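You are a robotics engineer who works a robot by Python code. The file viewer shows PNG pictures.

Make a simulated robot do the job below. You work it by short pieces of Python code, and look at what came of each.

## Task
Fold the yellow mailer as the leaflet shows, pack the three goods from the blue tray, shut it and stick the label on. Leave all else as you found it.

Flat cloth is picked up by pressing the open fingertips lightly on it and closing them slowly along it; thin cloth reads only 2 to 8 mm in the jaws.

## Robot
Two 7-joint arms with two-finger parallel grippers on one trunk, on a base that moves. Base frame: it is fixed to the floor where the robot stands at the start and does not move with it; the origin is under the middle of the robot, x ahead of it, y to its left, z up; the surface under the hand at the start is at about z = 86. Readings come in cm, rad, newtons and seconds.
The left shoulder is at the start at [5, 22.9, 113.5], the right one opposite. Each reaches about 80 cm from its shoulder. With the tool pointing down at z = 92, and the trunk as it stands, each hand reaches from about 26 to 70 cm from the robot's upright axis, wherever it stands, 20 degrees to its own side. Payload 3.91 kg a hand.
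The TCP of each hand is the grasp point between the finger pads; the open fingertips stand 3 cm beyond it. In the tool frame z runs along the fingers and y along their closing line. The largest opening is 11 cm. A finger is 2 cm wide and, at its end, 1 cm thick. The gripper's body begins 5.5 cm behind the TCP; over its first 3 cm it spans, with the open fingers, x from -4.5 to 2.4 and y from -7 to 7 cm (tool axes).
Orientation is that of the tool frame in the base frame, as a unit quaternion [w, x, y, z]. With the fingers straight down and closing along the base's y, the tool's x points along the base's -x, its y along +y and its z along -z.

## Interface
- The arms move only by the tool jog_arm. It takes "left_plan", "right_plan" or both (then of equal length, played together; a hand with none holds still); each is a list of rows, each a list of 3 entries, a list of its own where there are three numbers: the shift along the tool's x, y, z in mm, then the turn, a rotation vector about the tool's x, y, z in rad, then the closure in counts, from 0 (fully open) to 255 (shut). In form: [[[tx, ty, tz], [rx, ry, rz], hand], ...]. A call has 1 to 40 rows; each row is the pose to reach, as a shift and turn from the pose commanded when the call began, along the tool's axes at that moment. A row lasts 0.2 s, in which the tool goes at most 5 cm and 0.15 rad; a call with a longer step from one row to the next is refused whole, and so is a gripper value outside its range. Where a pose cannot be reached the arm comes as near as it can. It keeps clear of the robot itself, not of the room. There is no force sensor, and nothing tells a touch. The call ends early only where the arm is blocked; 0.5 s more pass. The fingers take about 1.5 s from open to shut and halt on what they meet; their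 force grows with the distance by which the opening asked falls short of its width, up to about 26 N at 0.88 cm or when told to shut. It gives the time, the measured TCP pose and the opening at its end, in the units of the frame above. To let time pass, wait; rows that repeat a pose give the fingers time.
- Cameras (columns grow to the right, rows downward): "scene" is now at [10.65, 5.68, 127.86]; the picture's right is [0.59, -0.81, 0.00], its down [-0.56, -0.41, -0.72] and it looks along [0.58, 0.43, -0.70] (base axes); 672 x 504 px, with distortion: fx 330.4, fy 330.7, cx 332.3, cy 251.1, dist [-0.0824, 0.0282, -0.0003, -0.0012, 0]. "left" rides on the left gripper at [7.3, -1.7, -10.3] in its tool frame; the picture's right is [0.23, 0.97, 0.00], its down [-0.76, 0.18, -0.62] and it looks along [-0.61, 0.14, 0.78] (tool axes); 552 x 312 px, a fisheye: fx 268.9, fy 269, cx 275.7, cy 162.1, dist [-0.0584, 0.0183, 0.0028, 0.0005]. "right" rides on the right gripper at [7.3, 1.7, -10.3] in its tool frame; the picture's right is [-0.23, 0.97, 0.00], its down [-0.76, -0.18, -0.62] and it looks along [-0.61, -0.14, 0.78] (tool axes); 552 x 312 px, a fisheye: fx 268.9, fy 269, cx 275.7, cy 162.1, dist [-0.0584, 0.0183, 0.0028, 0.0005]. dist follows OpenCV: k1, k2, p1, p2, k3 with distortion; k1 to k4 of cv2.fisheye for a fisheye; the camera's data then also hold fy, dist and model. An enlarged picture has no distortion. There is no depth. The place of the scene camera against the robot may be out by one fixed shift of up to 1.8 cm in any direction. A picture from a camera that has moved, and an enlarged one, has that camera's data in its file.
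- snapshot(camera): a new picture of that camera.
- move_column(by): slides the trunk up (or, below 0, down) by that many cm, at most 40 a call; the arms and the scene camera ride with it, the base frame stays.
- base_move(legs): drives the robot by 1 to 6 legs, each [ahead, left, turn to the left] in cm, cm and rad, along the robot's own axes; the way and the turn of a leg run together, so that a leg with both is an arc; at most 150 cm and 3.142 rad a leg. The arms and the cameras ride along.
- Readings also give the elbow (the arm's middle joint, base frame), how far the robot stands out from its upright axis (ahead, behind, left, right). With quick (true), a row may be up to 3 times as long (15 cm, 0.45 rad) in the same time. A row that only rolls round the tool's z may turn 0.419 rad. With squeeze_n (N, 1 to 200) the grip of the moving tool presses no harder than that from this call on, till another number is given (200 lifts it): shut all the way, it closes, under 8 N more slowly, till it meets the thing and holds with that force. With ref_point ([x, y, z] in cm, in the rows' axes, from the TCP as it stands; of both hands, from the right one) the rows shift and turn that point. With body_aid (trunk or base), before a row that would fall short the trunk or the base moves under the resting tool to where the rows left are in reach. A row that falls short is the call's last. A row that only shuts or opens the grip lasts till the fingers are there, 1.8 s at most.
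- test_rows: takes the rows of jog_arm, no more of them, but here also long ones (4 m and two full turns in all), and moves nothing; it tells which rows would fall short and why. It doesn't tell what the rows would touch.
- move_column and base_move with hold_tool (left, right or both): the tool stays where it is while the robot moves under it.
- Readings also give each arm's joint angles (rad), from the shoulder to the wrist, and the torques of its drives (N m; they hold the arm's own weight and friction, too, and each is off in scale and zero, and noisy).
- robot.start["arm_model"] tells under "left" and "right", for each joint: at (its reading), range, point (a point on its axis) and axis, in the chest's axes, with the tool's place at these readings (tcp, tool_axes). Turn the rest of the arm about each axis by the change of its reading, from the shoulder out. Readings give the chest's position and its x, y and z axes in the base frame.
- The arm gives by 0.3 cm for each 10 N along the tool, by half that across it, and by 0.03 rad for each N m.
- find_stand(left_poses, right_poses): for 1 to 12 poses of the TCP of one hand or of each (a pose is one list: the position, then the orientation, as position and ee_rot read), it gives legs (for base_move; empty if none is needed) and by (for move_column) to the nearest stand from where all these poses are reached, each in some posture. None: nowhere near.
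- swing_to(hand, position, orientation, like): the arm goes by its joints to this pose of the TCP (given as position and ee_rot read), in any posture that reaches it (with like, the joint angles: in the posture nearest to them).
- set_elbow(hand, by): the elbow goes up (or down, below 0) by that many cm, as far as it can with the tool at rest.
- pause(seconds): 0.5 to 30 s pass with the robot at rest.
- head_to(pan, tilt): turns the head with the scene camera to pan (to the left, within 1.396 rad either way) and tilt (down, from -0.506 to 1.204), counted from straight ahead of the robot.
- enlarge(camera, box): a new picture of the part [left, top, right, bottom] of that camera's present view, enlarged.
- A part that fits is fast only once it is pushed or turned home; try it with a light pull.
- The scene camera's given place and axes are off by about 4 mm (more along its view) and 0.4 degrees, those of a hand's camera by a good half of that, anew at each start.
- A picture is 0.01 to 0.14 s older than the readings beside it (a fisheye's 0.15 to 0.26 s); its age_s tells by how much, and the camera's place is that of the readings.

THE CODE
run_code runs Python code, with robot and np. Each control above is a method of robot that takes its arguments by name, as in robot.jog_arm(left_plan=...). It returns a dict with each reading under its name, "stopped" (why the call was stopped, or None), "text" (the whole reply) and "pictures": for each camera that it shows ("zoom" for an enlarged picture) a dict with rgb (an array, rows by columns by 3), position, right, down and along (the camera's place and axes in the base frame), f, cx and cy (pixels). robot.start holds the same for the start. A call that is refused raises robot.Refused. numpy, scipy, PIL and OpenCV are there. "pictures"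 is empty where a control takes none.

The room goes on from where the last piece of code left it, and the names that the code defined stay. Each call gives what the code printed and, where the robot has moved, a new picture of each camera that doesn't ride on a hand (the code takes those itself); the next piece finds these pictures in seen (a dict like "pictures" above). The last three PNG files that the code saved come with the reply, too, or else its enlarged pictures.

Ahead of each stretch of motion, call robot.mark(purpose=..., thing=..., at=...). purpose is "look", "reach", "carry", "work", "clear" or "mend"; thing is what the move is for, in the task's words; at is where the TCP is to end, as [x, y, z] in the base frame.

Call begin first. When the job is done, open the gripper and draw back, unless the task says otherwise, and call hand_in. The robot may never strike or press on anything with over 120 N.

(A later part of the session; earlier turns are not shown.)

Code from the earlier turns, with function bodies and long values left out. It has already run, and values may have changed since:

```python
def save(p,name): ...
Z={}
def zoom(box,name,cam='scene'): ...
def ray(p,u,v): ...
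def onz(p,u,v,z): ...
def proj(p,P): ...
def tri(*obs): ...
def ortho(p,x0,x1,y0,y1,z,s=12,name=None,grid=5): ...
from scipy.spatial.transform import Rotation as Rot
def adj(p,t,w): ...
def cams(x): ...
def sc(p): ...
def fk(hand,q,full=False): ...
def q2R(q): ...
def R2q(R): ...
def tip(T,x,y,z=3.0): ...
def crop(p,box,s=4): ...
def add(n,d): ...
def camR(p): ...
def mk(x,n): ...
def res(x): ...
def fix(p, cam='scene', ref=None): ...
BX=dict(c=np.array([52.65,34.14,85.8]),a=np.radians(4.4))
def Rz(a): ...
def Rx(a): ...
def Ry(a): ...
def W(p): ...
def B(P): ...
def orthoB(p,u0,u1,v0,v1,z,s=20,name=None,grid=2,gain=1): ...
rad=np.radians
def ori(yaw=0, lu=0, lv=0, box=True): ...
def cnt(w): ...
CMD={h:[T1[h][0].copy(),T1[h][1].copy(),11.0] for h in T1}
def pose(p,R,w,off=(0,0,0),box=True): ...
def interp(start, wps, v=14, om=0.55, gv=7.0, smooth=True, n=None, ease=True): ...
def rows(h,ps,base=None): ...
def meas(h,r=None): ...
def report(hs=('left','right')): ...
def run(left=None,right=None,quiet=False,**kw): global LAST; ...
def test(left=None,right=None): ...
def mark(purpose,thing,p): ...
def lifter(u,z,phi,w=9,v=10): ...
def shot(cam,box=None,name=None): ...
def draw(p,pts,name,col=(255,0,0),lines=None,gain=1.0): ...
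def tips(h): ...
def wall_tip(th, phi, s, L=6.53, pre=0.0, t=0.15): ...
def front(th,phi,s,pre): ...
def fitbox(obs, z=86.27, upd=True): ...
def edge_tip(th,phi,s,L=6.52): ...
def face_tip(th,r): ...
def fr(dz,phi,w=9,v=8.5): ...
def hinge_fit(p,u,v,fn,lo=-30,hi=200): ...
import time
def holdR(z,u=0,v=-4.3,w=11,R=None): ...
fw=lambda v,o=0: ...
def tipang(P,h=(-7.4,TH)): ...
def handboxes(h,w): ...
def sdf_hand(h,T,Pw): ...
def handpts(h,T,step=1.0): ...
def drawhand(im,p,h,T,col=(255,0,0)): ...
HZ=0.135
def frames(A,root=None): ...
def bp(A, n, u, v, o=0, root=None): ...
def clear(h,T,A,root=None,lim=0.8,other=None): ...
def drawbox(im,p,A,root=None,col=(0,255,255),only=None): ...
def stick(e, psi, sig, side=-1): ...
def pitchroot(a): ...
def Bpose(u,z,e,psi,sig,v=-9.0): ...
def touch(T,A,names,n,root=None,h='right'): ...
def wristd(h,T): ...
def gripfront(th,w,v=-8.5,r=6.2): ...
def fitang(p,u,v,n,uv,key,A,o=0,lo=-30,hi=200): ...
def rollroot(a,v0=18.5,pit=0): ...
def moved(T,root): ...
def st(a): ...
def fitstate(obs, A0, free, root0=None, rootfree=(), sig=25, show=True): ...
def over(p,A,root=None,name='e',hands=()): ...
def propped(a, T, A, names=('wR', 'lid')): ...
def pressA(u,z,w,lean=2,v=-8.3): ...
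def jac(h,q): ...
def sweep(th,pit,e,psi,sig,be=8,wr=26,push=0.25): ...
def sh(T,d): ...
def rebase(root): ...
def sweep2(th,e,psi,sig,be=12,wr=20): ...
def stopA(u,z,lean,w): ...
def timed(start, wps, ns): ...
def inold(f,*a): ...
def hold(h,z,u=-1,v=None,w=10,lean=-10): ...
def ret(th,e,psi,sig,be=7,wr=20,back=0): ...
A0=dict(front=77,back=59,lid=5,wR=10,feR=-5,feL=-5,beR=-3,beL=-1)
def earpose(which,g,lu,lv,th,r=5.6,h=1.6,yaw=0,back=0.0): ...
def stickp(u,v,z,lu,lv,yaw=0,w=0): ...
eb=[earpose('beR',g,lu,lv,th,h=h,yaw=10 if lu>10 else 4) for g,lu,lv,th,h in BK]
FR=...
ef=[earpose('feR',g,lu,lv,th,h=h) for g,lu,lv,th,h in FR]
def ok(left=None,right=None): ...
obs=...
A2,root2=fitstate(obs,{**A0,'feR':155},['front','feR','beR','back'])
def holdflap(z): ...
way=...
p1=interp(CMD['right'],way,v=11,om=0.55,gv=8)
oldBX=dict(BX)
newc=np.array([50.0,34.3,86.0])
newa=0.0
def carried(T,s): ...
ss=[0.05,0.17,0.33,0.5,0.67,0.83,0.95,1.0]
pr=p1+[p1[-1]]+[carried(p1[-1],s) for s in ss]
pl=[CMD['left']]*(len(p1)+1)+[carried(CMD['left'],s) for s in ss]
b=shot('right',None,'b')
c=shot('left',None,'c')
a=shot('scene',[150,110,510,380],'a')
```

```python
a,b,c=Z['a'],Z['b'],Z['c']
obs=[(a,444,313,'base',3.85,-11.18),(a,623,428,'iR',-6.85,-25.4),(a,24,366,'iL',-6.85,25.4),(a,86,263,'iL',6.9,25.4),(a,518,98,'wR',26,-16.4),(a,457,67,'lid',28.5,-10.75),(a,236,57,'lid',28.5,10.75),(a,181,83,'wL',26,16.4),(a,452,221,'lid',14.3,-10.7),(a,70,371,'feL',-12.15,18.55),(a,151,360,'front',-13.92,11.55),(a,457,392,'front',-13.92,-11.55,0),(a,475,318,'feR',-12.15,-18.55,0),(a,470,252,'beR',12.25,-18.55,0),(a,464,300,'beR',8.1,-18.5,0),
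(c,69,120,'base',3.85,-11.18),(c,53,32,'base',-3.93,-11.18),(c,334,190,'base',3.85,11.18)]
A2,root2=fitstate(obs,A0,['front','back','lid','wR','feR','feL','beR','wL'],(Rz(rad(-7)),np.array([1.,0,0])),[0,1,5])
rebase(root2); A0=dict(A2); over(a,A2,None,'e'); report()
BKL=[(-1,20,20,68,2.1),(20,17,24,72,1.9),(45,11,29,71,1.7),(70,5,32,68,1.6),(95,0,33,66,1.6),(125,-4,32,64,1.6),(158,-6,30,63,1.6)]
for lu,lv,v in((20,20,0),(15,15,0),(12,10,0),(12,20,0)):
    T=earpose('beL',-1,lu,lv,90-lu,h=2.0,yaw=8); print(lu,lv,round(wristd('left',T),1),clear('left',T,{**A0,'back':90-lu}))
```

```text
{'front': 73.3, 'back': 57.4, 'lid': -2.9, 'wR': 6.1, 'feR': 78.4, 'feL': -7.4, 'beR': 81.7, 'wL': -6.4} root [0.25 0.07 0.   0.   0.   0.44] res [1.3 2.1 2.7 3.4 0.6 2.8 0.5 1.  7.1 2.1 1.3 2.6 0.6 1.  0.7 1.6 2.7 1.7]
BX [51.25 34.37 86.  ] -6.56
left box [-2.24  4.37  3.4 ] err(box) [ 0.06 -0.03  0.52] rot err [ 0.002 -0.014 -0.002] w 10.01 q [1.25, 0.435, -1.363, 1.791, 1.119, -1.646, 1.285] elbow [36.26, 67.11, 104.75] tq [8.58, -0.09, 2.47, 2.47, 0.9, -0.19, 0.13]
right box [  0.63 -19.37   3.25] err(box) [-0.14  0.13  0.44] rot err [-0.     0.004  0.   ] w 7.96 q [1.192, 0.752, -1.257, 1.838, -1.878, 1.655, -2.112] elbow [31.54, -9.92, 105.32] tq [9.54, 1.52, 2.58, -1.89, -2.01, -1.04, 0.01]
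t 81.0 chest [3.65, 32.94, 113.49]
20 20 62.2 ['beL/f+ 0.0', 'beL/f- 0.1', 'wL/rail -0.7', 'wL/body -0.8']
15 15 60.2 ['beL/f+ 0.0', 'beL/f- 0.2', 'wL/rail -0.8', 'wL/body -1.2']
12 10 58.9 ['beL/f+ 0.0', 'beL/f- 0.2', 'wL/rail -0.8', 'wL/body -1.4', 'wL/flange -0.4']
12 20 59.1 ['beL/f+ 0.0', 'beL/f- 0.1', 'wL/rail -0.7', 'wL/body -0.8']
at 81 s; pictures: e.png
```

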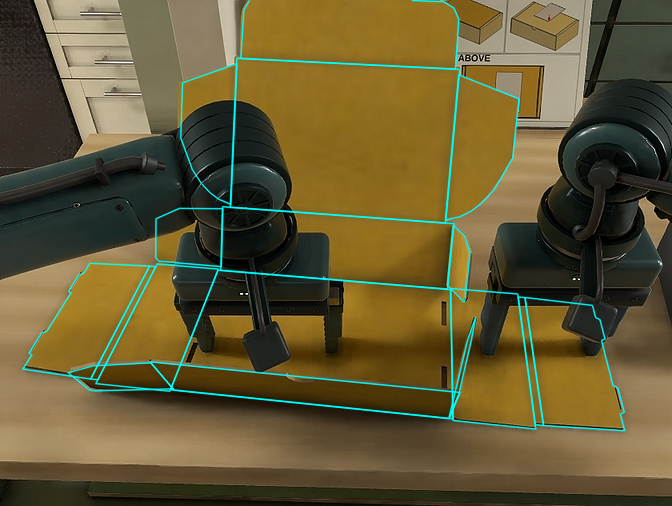

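```python
mark('reach','left ears of the yellow mailer',CMD['left'])
r=robot.base_move(legs=[[5,0,0]],hold_tool='both'); LAST=r
print(r['stopped'],r['robot x, y, heading'],r['stands out']); report()
time.sleep(0.4)
c=shot('left',None,'c'); b=shot('right',None,'b')
a=shot('scene',[130,110,550,425],'a')
over(a,A0,None,'e'); over(c,A0,None,'c'); over(b,A0,None,'b')
```

```text
None [9.07, 32.8, 0.006] [44.8, 29.5, 41.3, 51.1]
left box [-2.31  4.3   3.4 ] err(box) [-0.01 -0.1   0.52] rot err [ 0.    -0.006  0.002] w 10.0 q [1.229, 0.471, -1.381, 1.977, 1.122, -1.691, 1.429] elbow [40.67, 68.21, 104.57] tq [8.39, 0.05, 2.2, 1.54, 0.64, 0.05, 0.02]
right box [  0.67 -19.38   3.24] err(box) [-0.1   0.13  0.43] rot err [-0.     0.004  0.   ] w 7.96 q [1.155, 0.833, -1.257, 2.04, -1.878, 1.665, -1.995] elbow [34.68, -11.79, 105.09] tq [7.98, 1.96, 1.74, -2.06, -1.69, -0.84, 0.07]
t 82.5 chest [8.75, 32.83, 113.42]
at 83 s; pictures: scene, e.png, c.png, b.png
```

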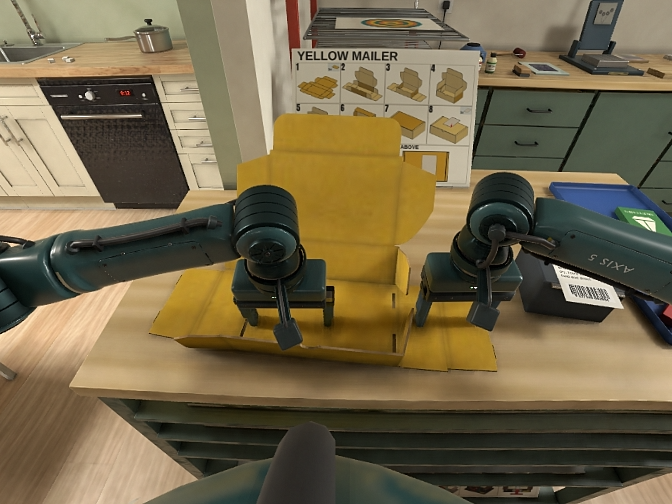

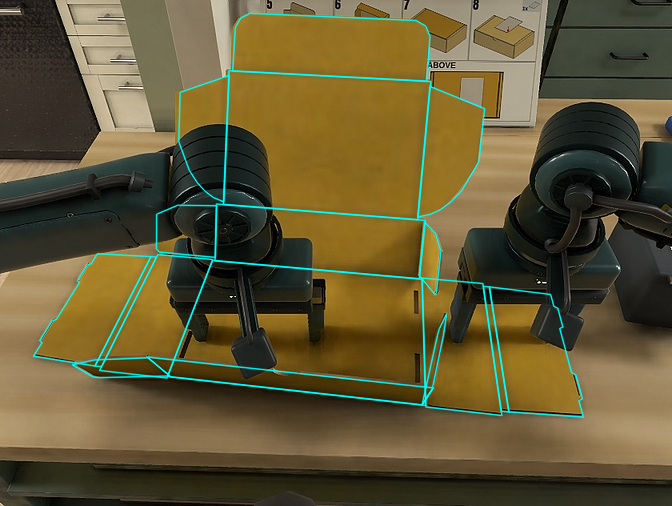

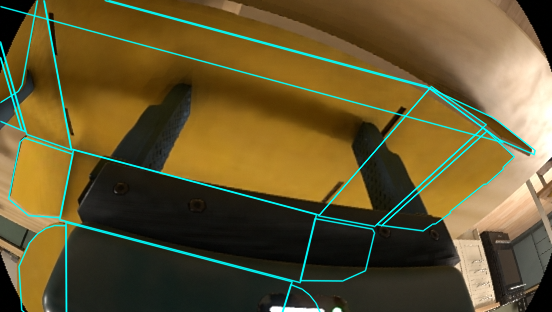

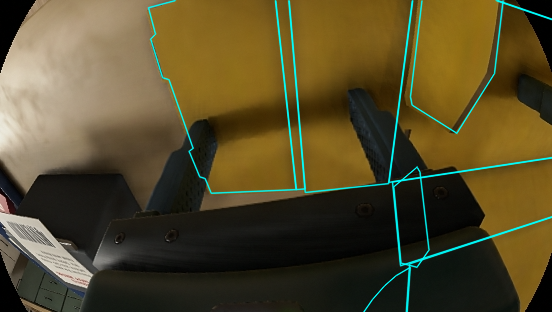

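```python
A0.update(wL=-2,lid=-1)
FL=[(-7,-17,14,77,1.7),(20,-14,18,82,1.7),(45,-8,23,82,1.7),(70,-3,27,80,1.6),(95,2,28,78,1.6),(125,5,28,76,1.6),(159,6,28,74,1.6)]
efl=[earpose('feL',g,lu,lv,th,h=h) for g,lu,lv,th,h in FL]
way=[pose([-2.6,5.5,3.5],ori(3,-10,3),8.5,off=(0,0,3)),stickp(-4.8,10.5,8.3,-11,8,0,4.5),stickp(-10,15.5,8.6,-14,12,0,0.5),stickp(-12,17.2,5,-16,14),stickp(-11,17.2,1.8,-17,14)+[8]]
p1=interp(CMD['left'],way,v=14,om=0.55,gv=8)
for p in p1: print(clear('left',p,A0,lim=0.7),end=' ')
pl=p1+interp(p1[-1],efl,v=6.5,om=0.5)
print(); test(pl)
BL=[(-1,17,36,72,2.1),(20,15,35,74,1.9),(45,11,34,72,1.7),(70,5,33,68,1.6),(95,0,33,65,1.6),(125,-4,32,63,1.6),(158,-6,30,61,1.6)]
ebl=[earpose('beL',g,lu,lv,th,h=h) for g,lu,lv,th,h in BL]
A1={**A0,'feL':82}
way2=[efl[5],efl[4],sh(efl[3],[0.5,0.6,0]),stickp(4,20.2,2.8,4,32),stickp(10,21.4,2.3,12,36),stickp(12.2,19.3,2.1,15,37),stickp(11.7,17.5,1.9,16,37)+[7]]
p2=interp(efl[-1],way2,v=13,om=0.55)
for p in p2[4:]: print(clear('left',p,A1,lim=0.9),round(wristd('left',p),1),end=' ')
print()
for T,(g,lu,lv,th,h) in zip(ebl,BL): print(g,B(tip(T,0,0)).round(1),round(wristd('left',T),1),clear('left',T,{**A1,'back':th,'beL':g}))
test(pl+p2+interp(p2[-1],ebl,v=6.5,om=0.5))
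```

```text
['base/f+ 0.7'] [] [] [] [] [] [] [] [] [] [] [] 
28 every row is in reach
[] 38.9 [] 42.4 [] 46.3 [] 49.8 [] 53.6 [] 56.8 [] 59.1 [] 59.0 ['beL/f- 0.9'] 58.5 
-1 [ 9.3 17.1  1.7] 56.5 ['beL/f+ 0.0', 'beL/f- 0.0']
20 [ 7.3 17.2  2.2] 53.8 ['beL/f+ 0.2', 'beL/f- 0.0']
45 [ 5.1 16.4  2.7] 50.2 ['beL/f+ 0.6', 'beL/f- 0.0']
70 [ 3.6 14.6  3.4] 46.2 ['beL/f+ 0.8', 'beL/f- 0.0']
95 [ 3. 12.  4.] 43.5 ['beL/f+ 0.8', 'beL/f- 0.0']
125 [3.6 9.1 3.9] 42.4 ['beL/f+ 0.5', 'beL/f- 0.0']
158 [5.7 6.6 3. ] 43.7 ['beL/f+ 0.1', 'beL/f- 0.0']
57 every row is in reach
at 83 s; pictures: scene
```

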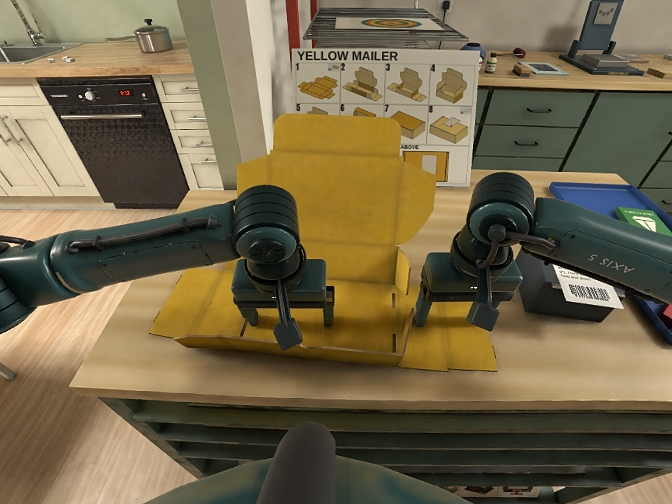

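```python
pr=[CMD['right']]*2+interp(CMD['right'],[sh(CMD['right'],[-0.15,0.08,-0.3])],n=3)
mark('work','left front ear of the yellow mailer',pl[-1])
run(pl,pr)
time.sleep(0.5)
c=shot('left',None,'c')
a=shot('scene',[130,110,550,425],'a')
over(a,{**A0,'feL':157},None,'e'); over(c,{**A0,'feL':157},None,'d')
```

```text
["left joints allow a turn about the tool's z of: [3.84, -1.92]", "right joints allow a turn about the tool's z of: [5.061, -1.047]"]
left box [-4.74  8.08  5.82] err(box) [-0.09 -0.    0.63] rot err [-0.001 -0.009 -0.   ] w 0.0 q [1.112, 0.801, -1.176, 1.974, 1.648, -1.382, 0.988] elbow [34.85, 76.77, 104.18] tq [10.95, 1.84, 5.52, 2.24, 0.55, 0.24, 0.06]
right box [  0.76 -19.44   3.38] err(box) [ 0.13 -0.01  0.87] rot err [ 0.    -0.002 -0.006] w 7.96 q [1.157, 0.831, -1.257, 2.046, -1.881, 1.669, -1.981] elbow [34.65, -11.6, 104.97] tq [8.58, 1.68, 2.65, 1.29, 0.33, -0.34, -0.2]
t 88.6 chest [8.84, 32.88, 113.31]
at 89 s; pictures: scene, a.png, e.png, d.png
```

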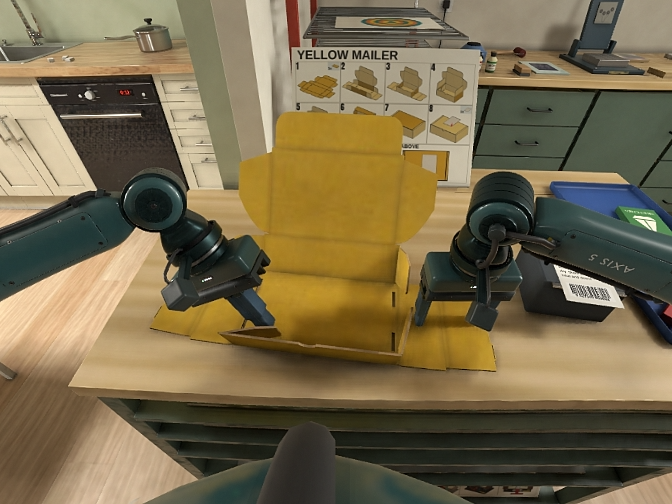

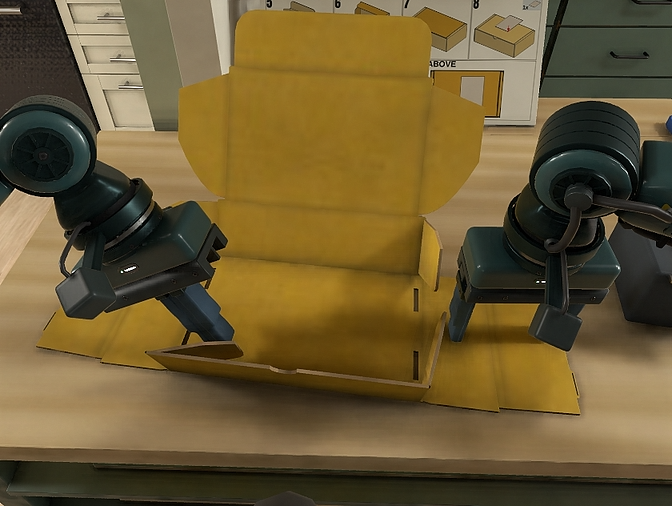

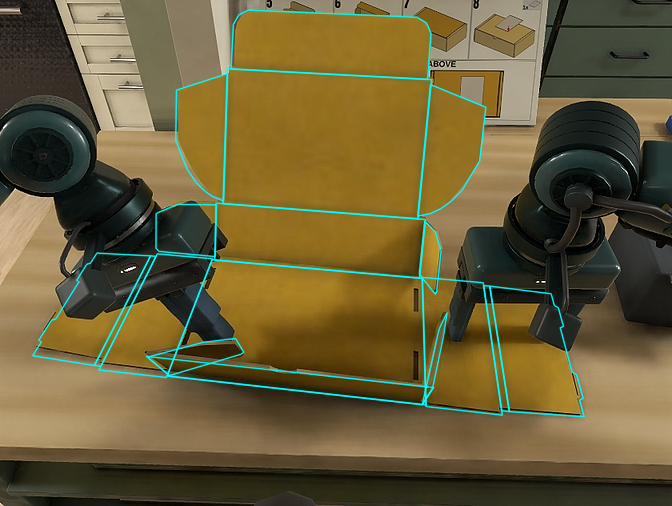

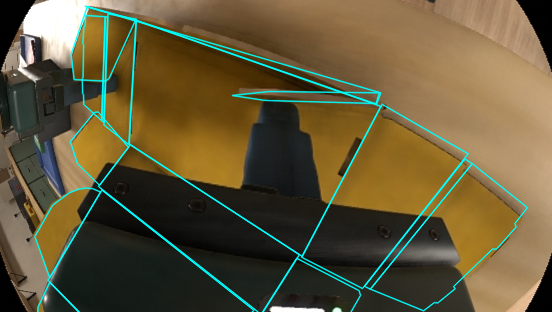

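```python
a,c=Z['a'],Z['c']
obs=[(a,416,300,'base',3.85,-11.18),(a,581,414,'iR',-6.85,-25.4),(a,36,346,'iL',-6.85,25.4),(a,483,107,'wR',26,-16.4),(a,433,79,'lid',28.5,-10.75),(a,230,68,'lid',28.5,10.75),(a,179,88,'wL',26,16.4),(a,146,352,'front',-13.92,11.55,0),(a,430,386,'front',-13.92,-11.55,0),(a,233,342,'feL',-12.15,18.55,0),(c,350,157,'base',-3.93,11.18),(c,526,213,'iL',-6.85,25.4),(c,238,93,'feL',-12.15,18.55,0)]
A2,root2=fitstate(obs,{**A0,'feL':155},['front','back','lid','wR','feL','wL'],None,[0,1,5])
def resync(h,press=None):
    P,R=meas(h); CMD[h][0]=P.copy(); CMD[h][1]=R.copy()
resync('left')
CMD['right'][0]=CMD['right'][0]+Rz(BX['a'])@np.array([-0.1,0.13,0.45])
old=dict(BX); rebase(root2)
efl=[earpose('feL',g,lu,lv,th,h=h) for g,lu,lv,th,h in FL]
ebl=[earpose('beL',g,lu,lv,th,h=h) for g,lu,lv,th,h in BL]
way2=[efl[5],efl[4],sh(efl[3],[0.5,0.6,0]),stickp(4,20.2,2.8,4,32),stickp(10,21.4,2.3,12,36),stickp(12.2,19.3,2.1,15,37),stickp(11.7,17.5,1.9,16,37)+[7]]
p2=interp(CMD['left'],way2,v=13,om=0.55)
pl=p2+interp(p2[-1],ebl,v=6.5,om=0.5)
pr=interp(CMD['right'],[sh(CMD['right'],[0,0,-0.3])],n=3)
ok(pl,pr)
mark('work','left back ear of the yellow mailer',pl[-1])
run(pl,pr)
time.sleep(0.5)
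c=shot('left',None,'c')
a=shot('scene',[130,110,550,425],'a')
A1={**A2,'feL':82,'beL':155}
over(a,A1,None,'e'); over(c,A1,None,'d')
```

```text
{'front': 72.1, 'back': 59.5, 'lid': -6.5, 'wR': -3.0, 'feL': 161.3, 'wL': -1.5} root [ 0.35  0.17  0.    0.    0.   -0.68] res [1.2 0.6 3.8 0.5 2.  0.8 0.1 1.7 0.6 1.9 1.3 3.8 3.2]
BX [51.61 34.49 86.  ] -7.24
30 every row is in reach
["left joints allow a turn about the tool's z of: [3.665, -2.269]", "right joints allow a turn about the tool's z of: [5.061, -1.047]"]
left box [5.44 8.1  5.28] err(box) [ 0.06 -0.05 -0.26] rot err [0.002 0.005 0.002] w 0.0 q [1.145, 0.651, -1.157, 1.637, 1.56, -1.304, 0.714] elbow [37.6, 73.16, 103.89] tq [14.36, 0.73, 5.88, 1.78, 0.26, 0.29, 0.01]
right box [  0.56 -19.57   3.34] err(box) [ 0.15 -0.11  0.68] rot err [ 0.    -0.002  0.004] w 7.95 q [1.155, 0.831, -1.258, 2.046, -1.883, 1.665, -1.993] elbow [34.65, -11.6, 104.97] tq [6.54, 1.74, 1.32, 0.47, 0.05, -0.54, 0.36]
t 95.7 chest [8.78, 32.89, 113.5]
at 96 s; pictures: scene, a.png, e.png, d.png
```

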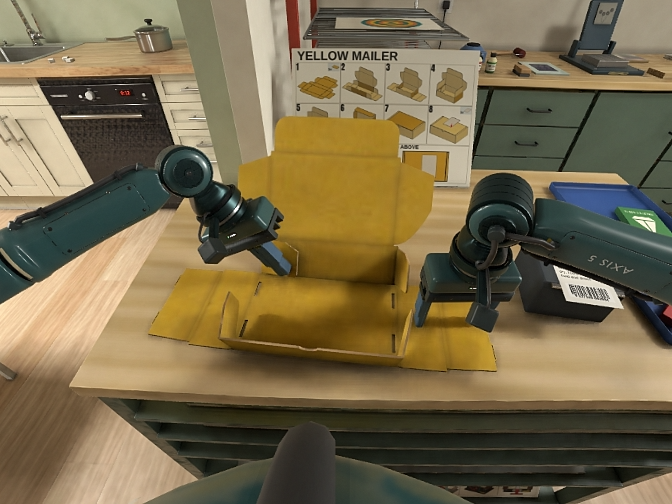

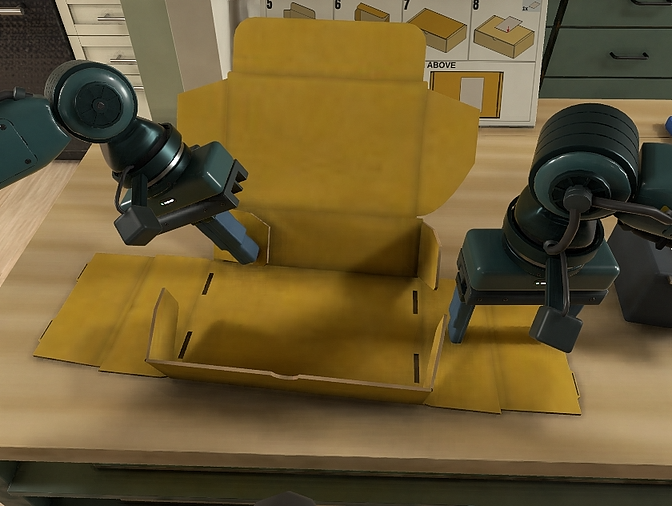

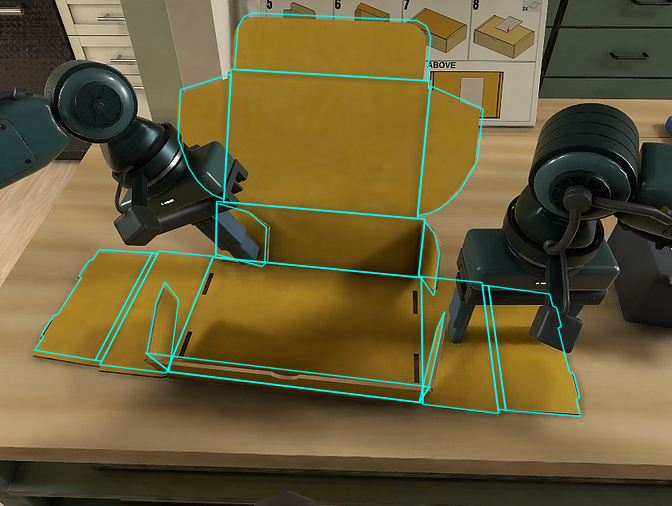

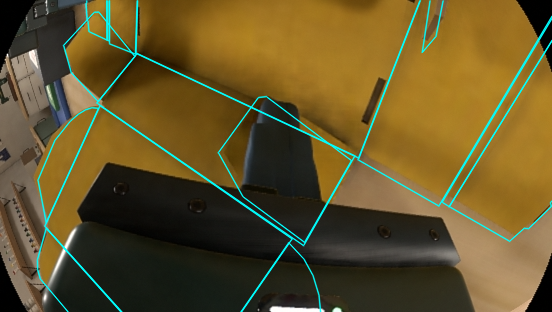

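```python
a,c=Z['a'],Z['c']
obs=[(a,415,302,'base',3.85,-11.18),(a,208,283,'base',3.85,11.18),(a,186,345,'base',-3.93,11.18),(a,582,414,'iR',-6.85,-25.4),(a,33,356,'iL',-6.85,25.4),(a,96,253,'iL',6.9,25.4),(a,478,108,'wR',26,-16.4),(a,428,81,'lid',28.5,-10.75),(a,228,72,'lid',28.5,10.75),(a,178,95,'wL',26,16.4),(a,419,215,'lid',14.3,-10.7),(a,146,361,'front',-13.92,11.55,0),(a,433,389,'front',-13.92,-11.55,0),(a,163,288,'feL',-12.15,18.55,0),(a,445,315,'feR',-12.15,-18.55,0),(a,269,225,'beL',12.25,18.55,0),(c,373,101,'base',3.85,11.18)]
A2,root2=fitstate(obs,{**A0,'feL':82,'beL':155},['front','back','lid','wR','feL','feR','beL','wL'],None,[0,1,5])
rebase(root2); A0={**A2,'beL':83}
CMD['left'][0]=CMD['left'][0]+np.array([0,0,-0.15])
def gripear(th,w,up=0,s=1,r=2.6,h=1.1,tilt=20):
    t=rad(th); ax=np.array([np.cos(t),0,np.sin(t)]); rr=np.array([-np.sin(t),0,np.cos(t)])
    tp=np.array([7.45,s*11.5,HZ])+h*ax+r*rr; R=ori(0,90-th-tilt,0)
    return pose(tp,R,w,off=(0,0,3+up))
ebl=[earpose('beL',g,lu,lv,th,h=h) for g,lu,lv,th,h in BL]
th0=A0['back']
way=[ebl[5],ebl[4],stickp(3.4,14.4,4.8,3,27),stickp(5.2,14.2,9.0,8,12,0,1.2),sh(gripear(th0,4,7.3),[0,0.5,0]),sh(gripear(th0,4,3.5),[0,0.3,0]),gripear(th0,3.2)]
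p1=interp(CMD['left'],way,v=11,om=0.55)
for p in p1[4:]: print(clear('left',p,A0,lim=0.7),end=' ')
g=[gripear(th0,0)]*2
p2=interp(g[-1],[gripear(t,0) for t in(70,82,93.5)],om=0.45)
print(); print(clear('left',p2[-1],{**A0,'back':93.5,'beL':90},lim=1.5))
test(p1+g+p2)
```

```text
{'front': 70.7, 'back': 54.2, 'lid': -1.2, 'wR': -6.7, 'feL': 81.9, 'feR': 79.0, 'beL': 160.0, 'wL': -4.4} root [-0.31 -0.12  0.    0.    0.    1.07] res [0.4 0.9 0.7 1.  1.2 0.7 1.3 0.3 0.8 2.6 3.2 0.7 1.1 1.1 2.3 0.7 1.5]
BX [51.29 34.41 86.  ] -6.17
[] [] [] [] [] [] [] [] [] [] 
['base/f+ 0.4', 'base/f- 0.5', 'beL/f+ -0.1', 'beL/f- -0.1', 'oL/f+ 0.4', 'oL/f- 0.5', 'table 0.68']
25 every row is in reach
at 96 s; pictures: scene
```

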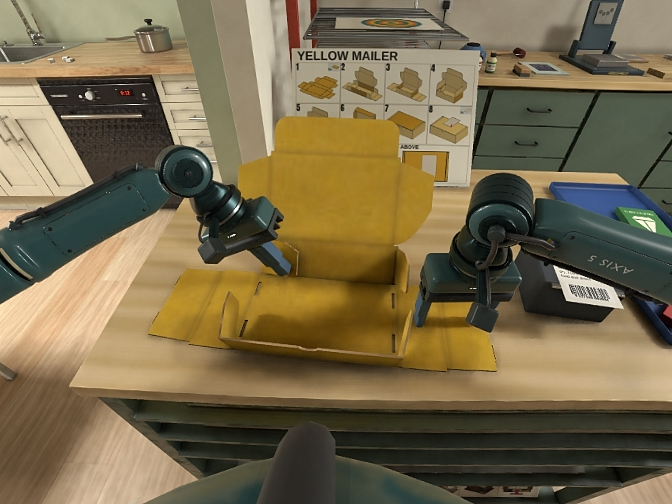

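```python
th0=56
way=[ebl[5],ebl[4],stickp(3.5,14.4,4.9,3,27),stickp(5.4,14.2,9.2,9,12,0,1.2),sh(gripear(th0,4,7.3),[0,0.5,0]),sh(gripear(th0,4,3.5),[0,0.3,0]),gripear(th0,3.2)]
p1=interp(CMD['left'],way,v=11,om=0.55)
pl=p1+[gripear(th0,0)]*2
mark('reach','left back ear of the yellow mailer',pl[-1])
run(pl)
time.sleep(0.5)
c=shot('left',None,'c')
a=shot('scene',[130,110,550,425],'a')
A1={**A0,'back':56,'beL':90}
over(a,A1,None,'e'); over(c,A1,None,'d')
```

```text
["left joints allow a turn about the tool's z of: [3.665, -2.269]"]
left box [ 6.93 11.48  5.33] err(box) [ 0.29 -0.02 -0.08] rot err [ 0.006 -0.001  0.004] w 0.25 q [1.466, 0.396, -1.506, 1.267, 1.637, -1.745, 0.773] elbow [42.96, 65.97, 110.17] tq [15.59, -0.94, 5.11, 1.67, 0.58, -0.01, 0.03]
t 99.8 chest [8.86, 32.95, 113.02]
at 100 s; pictures: scene, a.png, e.png, d.png
```

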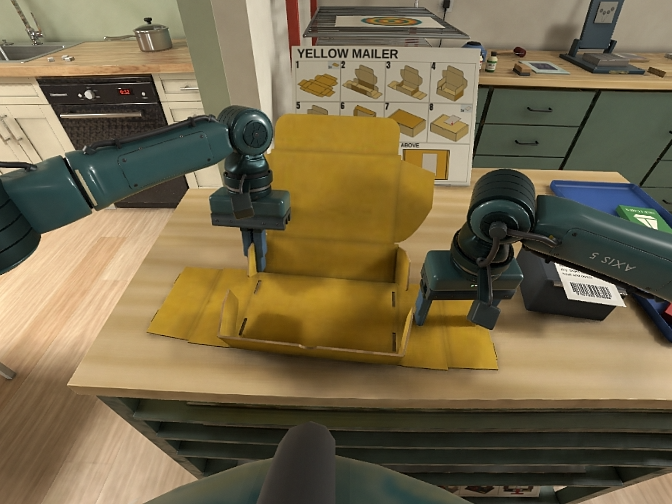

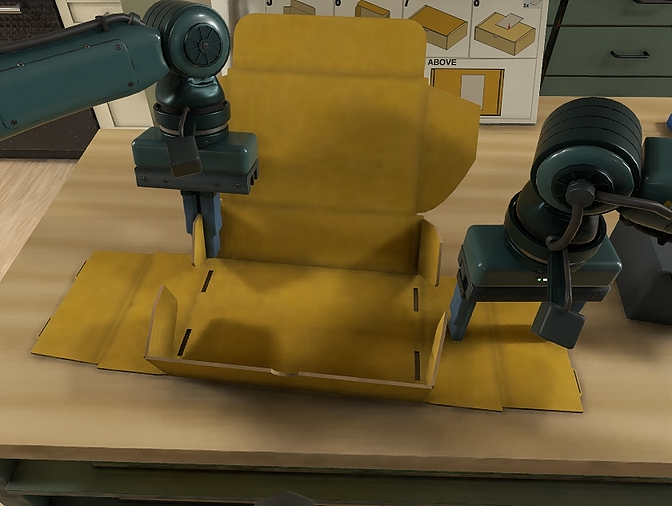

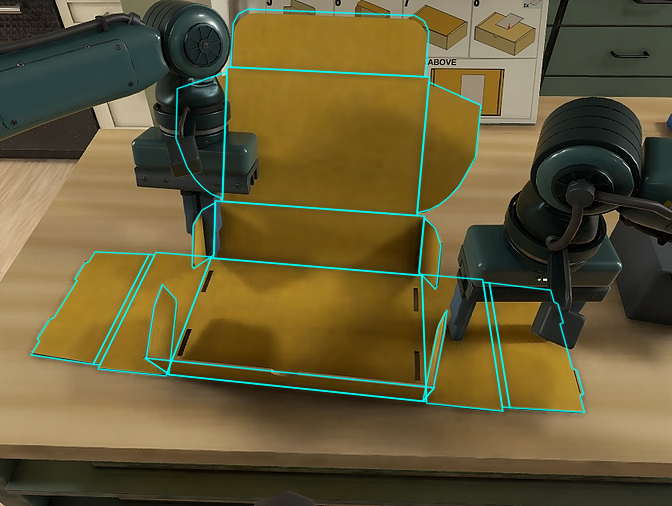

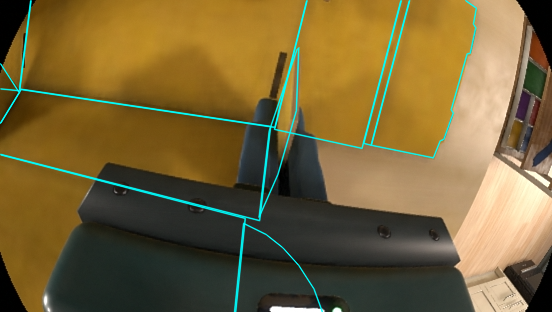

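```python
CMD['left'][0]=CMD['left'][0]+Rz(BX['a'])@np.array([0.2,0,-0.03])
G0=[CMD['left'][0].copy(),CMD['left'][1].copy(),0]; TH0=55.0
def hingeroot(d):
    R=Ry(-rad(d)); c=np.array([7.45,0,HZ]); return (R,c-R@c)
def Hpose(th,roll=0,dz=0): return sh(moved(moved(G0,hingeroot(th-TH0)),rollroot(roll,25.7)),[0,0,dz])
def side_pad(v,z,phi,w,s=-1,u=-0.5,lu=-4,outer=True):
    # pad tip edge of the outer (or inner) finger at (u,v,z); hand leans outward by phi
    R=ori(0,lu,s*phi); k=s if outer else -s
    return pose([u,v,z],R,w,off=(0,k*w/2,3))
A1={**A0,'back':93,'beL':90,'lid':0,'wR':0}
Ww=side_pad(-26.6,3.6,42,8); Wi=side_pad(-24.0,3.6,42,8)
print(clear('right',CMD['right'],A1,lim=1.5),clear('left',Hpose(93),A1,lim=1.0))
for ro in(0,3,5,7.5): print(ro,clear('right',Ww,A1,rollroot(ro,25.7),lim=1.2),clear('right',Wi,A1,rollroot(ro,25.7),lim=1.2))
for o in(18,21,24): print(o,clear('right',Wi,{**A1,'oR':o},lim=1.2))
pl=interp(CMD['left'],[Hpose(t) for t in(68,81,93)],om=0.45)
n=len(pl)
pr=[CMD['right']]*(n-2)+interp(CMD['right'],[sh(CMD['right'],[-0.3,-0.5,3.2])+[8],Ww],v=9,om=0.5)
pl+=[pl[-1]]*(len(pr)-n-2)+interp(pl[-1],[Hpose(93,7.5)],n=4)
pr+=[pr[-1]]*(len(pl)-len(pr))+interp(Ww,[Wi],n=3)
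for p in pr[n-2:n+10]: print(clear('right',p,A1,lim=0.8),end=' ')
test(pl,pr)
```

```text
['feR/f+ 1.1', 'beR/f+ 1.3', 'oR/f+ -0.6', 'iR/f- -0.6', 'table -0.40'] ['base/f+ 0.5', 'base/f- 0.5', 'beL/f+ -0.1', 'beL/f- -0.1', 'oL/f+ 0.5', 'oL/f- 0.6', 'table 0.74']
0 [] []
3 [] ['iR/f- -0.0']
5 [] ['iR/f- -0.4']
7.5 [] []
18 ['iR/f- -0.2']
21 ['iR/f- 0.4']
24 ['iR/f- 1.0']
['oR/f+ 0.1', 'iR/f- 0.2', 'table 0.40'] [] [] [] [] [] [] [] [] [] [] [] 24 every row is in reach
at 100 s; pictures: scene
```

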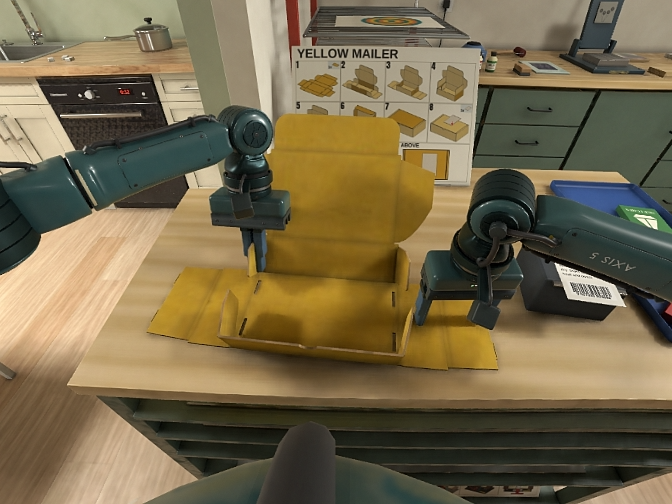

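```python
Wi=side_pad(-23.2,3.6,42,8)
pl=interp(CMD['left'],[Hpose(t) for t in(68,81,93)],om=0.45)
n=len(pl)
pr=[CMD['right']]*(n-2)+interp(CMD['right'],[sh(CMD['right'],[-0.3,-0.5,3.2])+[8],Ww],v=9,om=0.5)
pl+=[pl[-1]]*(len(pr)-n-2)+interp(pl[-1],[Hpose(93,7.5)],n=4)
pr+=[pr[-1]]*(len(pl)-len(pr))+interp(Ww,[Wi],n=3)
mark('reach','right side wall of the yellow mailer',pr[-1])
run(pl,pr)
time.sleep(0.5)
b=shot('right',None,'b')
a=shot('scene',[130,70,550,425],'a')
over(a,A1,rollroot(7.5,25.7),'e'); over(b,A1,rollroot(7.5,25.7),'d')
```

```text
["left joints allow a turn about the tool's z of: [4.363, -1.92]", "right joints allow a turn about the tool's z of: [5.411, -0.524]"]
left box [ 3.74 12.08  5.55] err(box) [ 0.01 -0.05 -0.16] rot err [0.004 0.004 0.001] w 0.25 q [1.4, 0.787, -1.51, 2.012, 1.105, -1.279, 1.187] elbow [36.6, 76.63, 109.14] tq [12.56, 0.33, 6.11, 1.09, -0.2, 0.34, 0.1]
right box [ -0.78 -22.35   8.41] err(box) [ 0.06 -0.12 -0.08] rot err [-0.002  0.003  0.001] w 7.99 q [0.888, 1.292, -0.956, 2.101, -1.269, 1.042, -2.428] elbow [22.53, -19.21, 107.4] tq [8.55, 3.91, 5.13, 1.41, 0.71, -0.79, 0.1]
t 105.4 chest [8.82, 32.81, 113.04]
at 105 s; pictures: scene, a.png, e.png, d.png
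```

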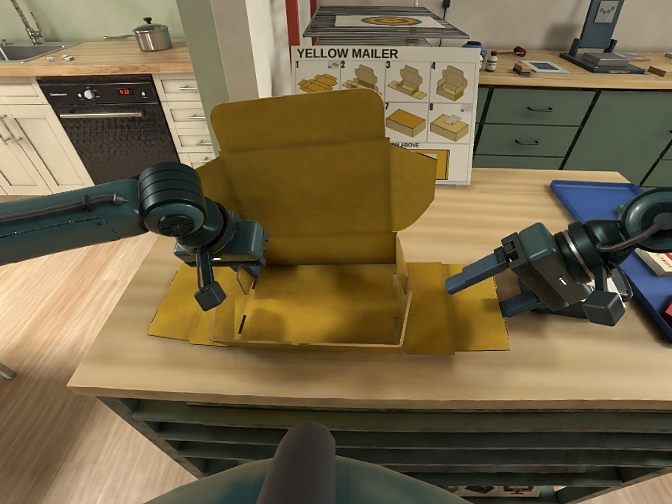

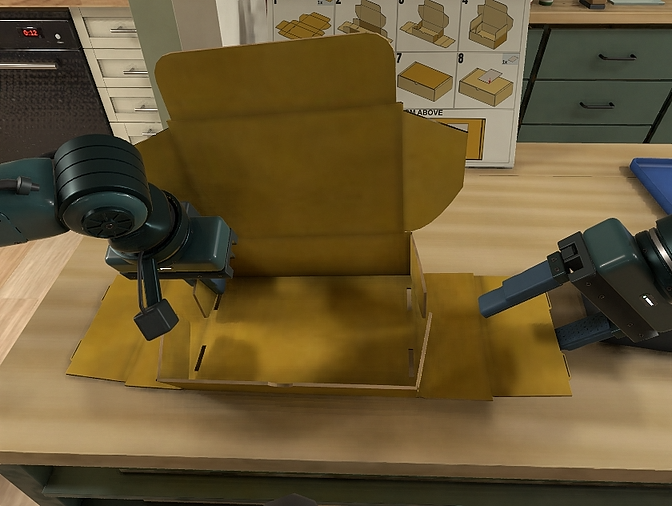

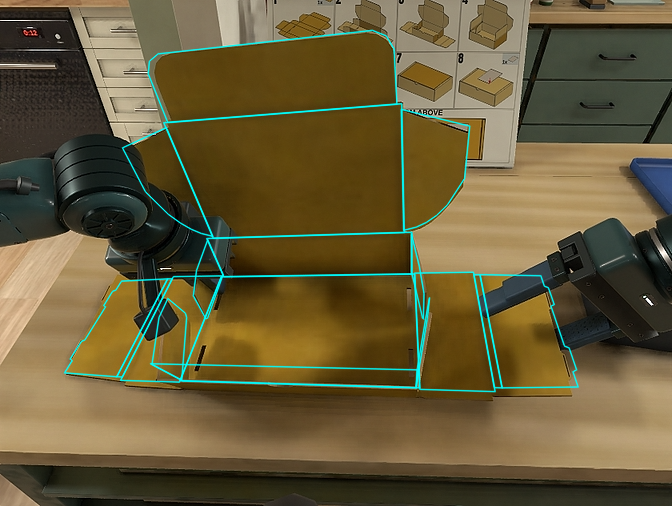

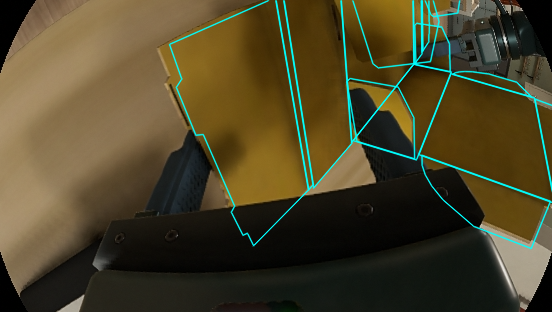

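```python
a,b=Z['a'],Z['b']
obs=[(a,409,299,'base',3.85,-11.18),(a,410,362,'base',-3.93,-11.18),(a,201,358,'base',-3.93,11.18),(a,571,395,'iR',-6.85,-25.4),(a,66,374,'iL',-6.85,25.4),(a,467,125,'wR',26,-16.4),(a,402,103,'lid',28.5,-10.75),(a,167,122,'lid',28.5,10.75),(a,406,231,'lid',14.3,-10.7),(a,156,380,'front',-13.92,11.55,0),(a,417,389,'front',-13.92,-11.55,0),(a,430,313,'feR',-12.15,-18.55,0),(b,159,47,'iR',-6.85,-25.4),(a,491,400,'oR',-7.55,-18.4)]
A2,root2=fitstate(obs,A1,['front','back','lid','wR','feR','oR','oL'],rollroot(7.5,25.7),range(6))
print(np.degrees(Rot.from_matrix(root2[0]).as_euler('yxz')),root2[1])
print(clear('right',[*meas('right'),8],A2,root2,lim=2))
over(a,A2,root2,'e')
d=shot('scene',[190,270,430,380],'d')
```

```text
{'front': 70.7, 'back': 85.0, 'lid': 0.3, 'wR': -3.0, 'feR': 77.8, 'oR': 1.6, 'oL': 4.8} root [ 0.19 -0.06 -1.08  0.26 -5.99  0.69] res [0.8 0.6 0.7 1.7 0.5 1.  0.9 0.7 3.1 0.4 0.7 0.2 1.4 0.8]
[-6.036 -7.238 -0.083] [0.187 0.16  2.272]
['iR/f- 0.2']
at 105 s; pictures: e.png, d.png
```

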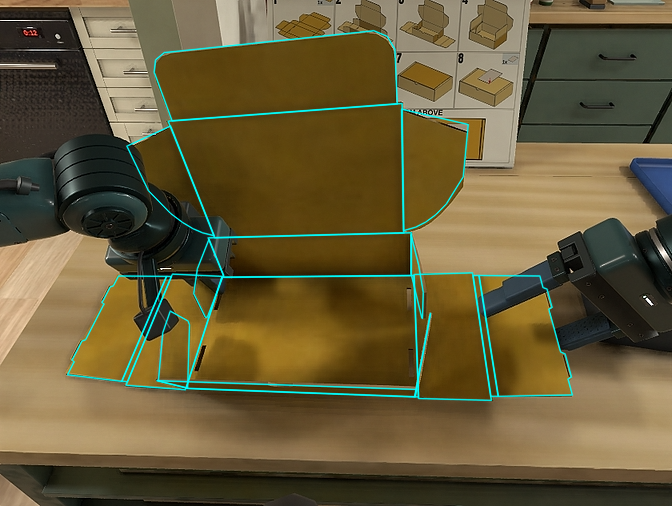

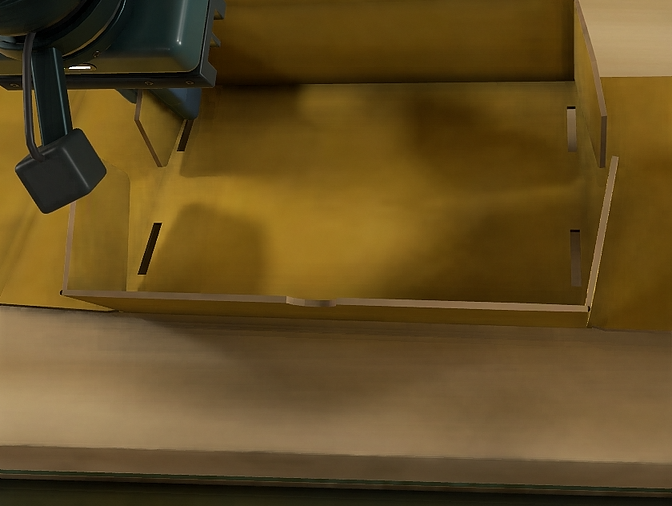

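```python
def flap_pad(th,phi,sd,w,s=-1,u=-0.5):
    t=rad(th);ph=rad(phi); d=13.55*np.cos(t)+HZ*np.sin(t); z=HZ+13.55*np.sin(t)-HZ*np.cos(t)
    return side_pad(s*(11.85+d-sd*np.sin(ph)),z-sd*np.cos(ph),phi,w,s=s,u=u)
pl=interp(CMD['left'],[Hpose(93,0,-0.1)],n=5)
pr=[CMD['right']]*4+interp(CMD['right'],[flap_pad(35,39,2.6,7),flap_pad(48,35,3.5,5),flap_pad(60,30,4.8,3)],v=6)
for th,T in((35,flap_pad(35,39,2.6,7)),(48,flap_pad(48,35,3.5,5)),(60,flap_pad(60,30,4.8,3))): print(clear('right',T,{**A1,'oR':th},lim=1.2))
ok(pl,pr)
mark('work','right side wall of the yellow mailer',pr[-1])
run(pl,pr)
time.sleep(0.5)
b=shot('right',None,'b')
a=shot('scene',[130,70,550,425],'a')
A3={**A1,'oR':60,'back':91}
over(a,A3,None,'e'); over(b,A3,None,'d')
```

```text
['iR/f- -0.0']
['iR/f- -0.0']
['iR/f- -0.0']
11 every row is in reach
["left joints allow a turn about the tool's z of: [4.538, -2.618]", "right joints allow a turn about the tool's z of: [4.887, -0.873]"]
left box [ 3.67 11.55  4.04] err(box) [-0.06  0.05  0.25] rot err [-0.004  0.016  0.007] w 0.25 q [1.403, 0.702, -1.562, 1.983, 1.04, -1.379, 1.22] elbow [38.26, 74.46, 108.92] tq [11.85, -0.55, 4.64, 1.21, -0.3, 0.12, -0.09]
right box [ -0.69 -16.6   11.06] err(box) [ 0.04 -0.06  0.07] rot err [-0.007  0.007 -0.001] w 2.98 q [1.114, 1.018, -1.019, 2.136, -1.536, 1.326, -2.007] elbow [30.45, -15.51, 106.3] tq [12.5, 1.59, 5.06, 1.27, 0.51, -1.04, 0.19]
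t 108.0 chest [8.8, 32.8, 113.04]
at 108 s; pictures: scene, a.png, e.png, d.png
```

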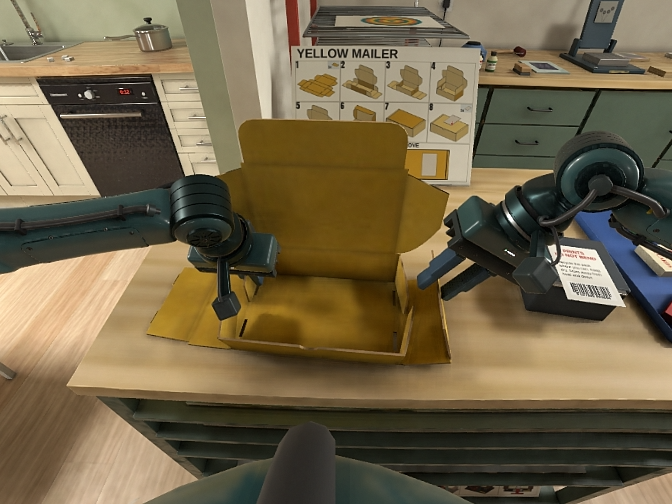

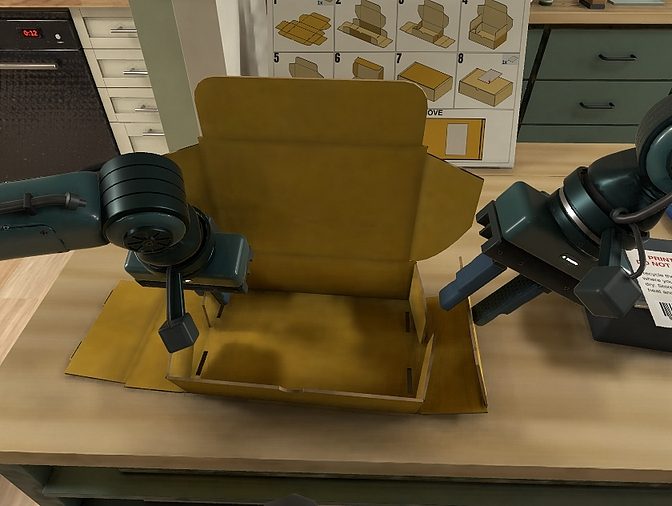

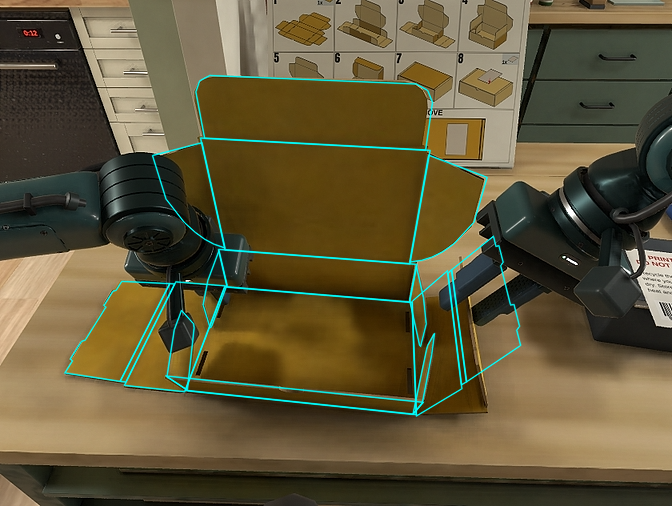

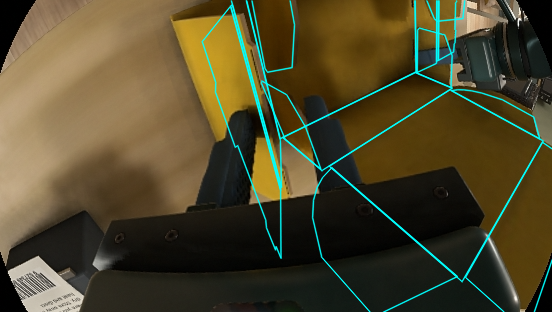

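```python
d=shot('scene',[390,250,480,375],'d')
e=shot('right',[160,0,360,210],'e')
c=shot('left',[40,30,280,200],'c')
```

```text
at 108 s; pictures: d.png, e.png, c.png
```

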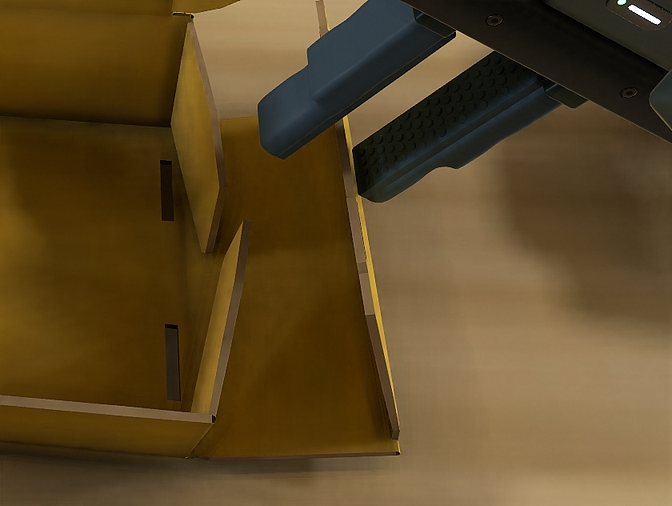

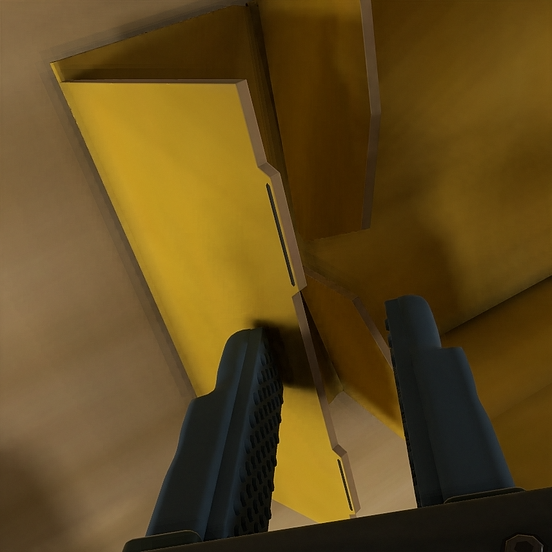

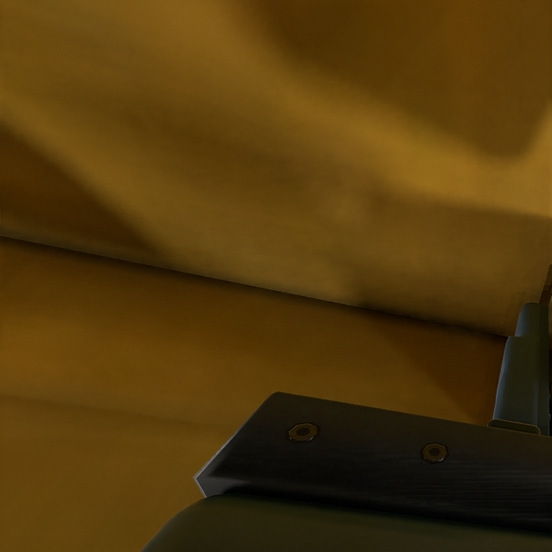

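```python
d,e=Z['d'],Z['e']
obs=[(d,167,190,'base',3.85,-11.18),(d,173,362,'base',-3.93,-11.18),(d,399,454,'oR',-7.55,-18.4,0),(d,395,436,'iR',-6.85,-25.4,0),(d,368,315,'iR',-5.3,-25.4,0),(d,247,222,'feR',-12.15,-18.55,0),(d,213,418,'front',-13.92,-11.55,0),(d,191,15,'back',14,-11.55,0),(d,205,251,'beR',8.2,-18.55,0),
(e,52,64,'oR',-7.55,-18.4,0),(e,61,81,'iR',-7.15,-19.05,-HZ),(e,237,84,'iR',-6.85,-25.4,-HZ),(e,257,168,'iR',-5.3,-25.4,-HZ),(e,293,297,'iR',-2.5,-25.4,-HZ),(e,332,451,'iR',2.5,-25.4,-HZ),(e,248,5,'oR',-7.55,-11.85)]
A2,root2=fitstate(obs,{**A1,'oR':20,'sR':40,'iR':40,'back':91},['front','back','feR','beR','oR','sR','iR'],None,range(6),sig=60)
print(np.degrees(Rot.from_matrix(root2[0]).as_euler('yxz')),root2[1])
print(clear('right',[*meas('right'),3],A2,root2,lim=2),B(tips('right')))
over(d,A2,root2,'a'); over(e,A2,root2,'b')
f=shot('scene',[432,345,462,370],'f')
```

```text
{'front': 75.8, 'back': 91.5, 'feR': 77.2, 'beR': 80.6, 'oR': 13.3, 'sR': 108.3, 'iR': -13.2} root [ 0.03  0.09  0.33  0.33 -4.2   0.9 ] res [  8.1   5.2   9.6 103.9  26.    0.6   0.6   1.5   1.6  10.7   4.6  33.4  26.2  25.8  14.    7.7]
[-4.205  0.295  0.913] [0.034 0.089 0.334]
['iR/f+ 2.0', 'iR/f- 0.2'] [[ -1.532 -13.771   9.159]
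 [ -1.436 -16.467   7.632]
 [  0.385 -13.771   9.28 ]
 [  0.48  -16.467   7.753]]
at 108 s; pictures: a.png, b.png, f.png
```

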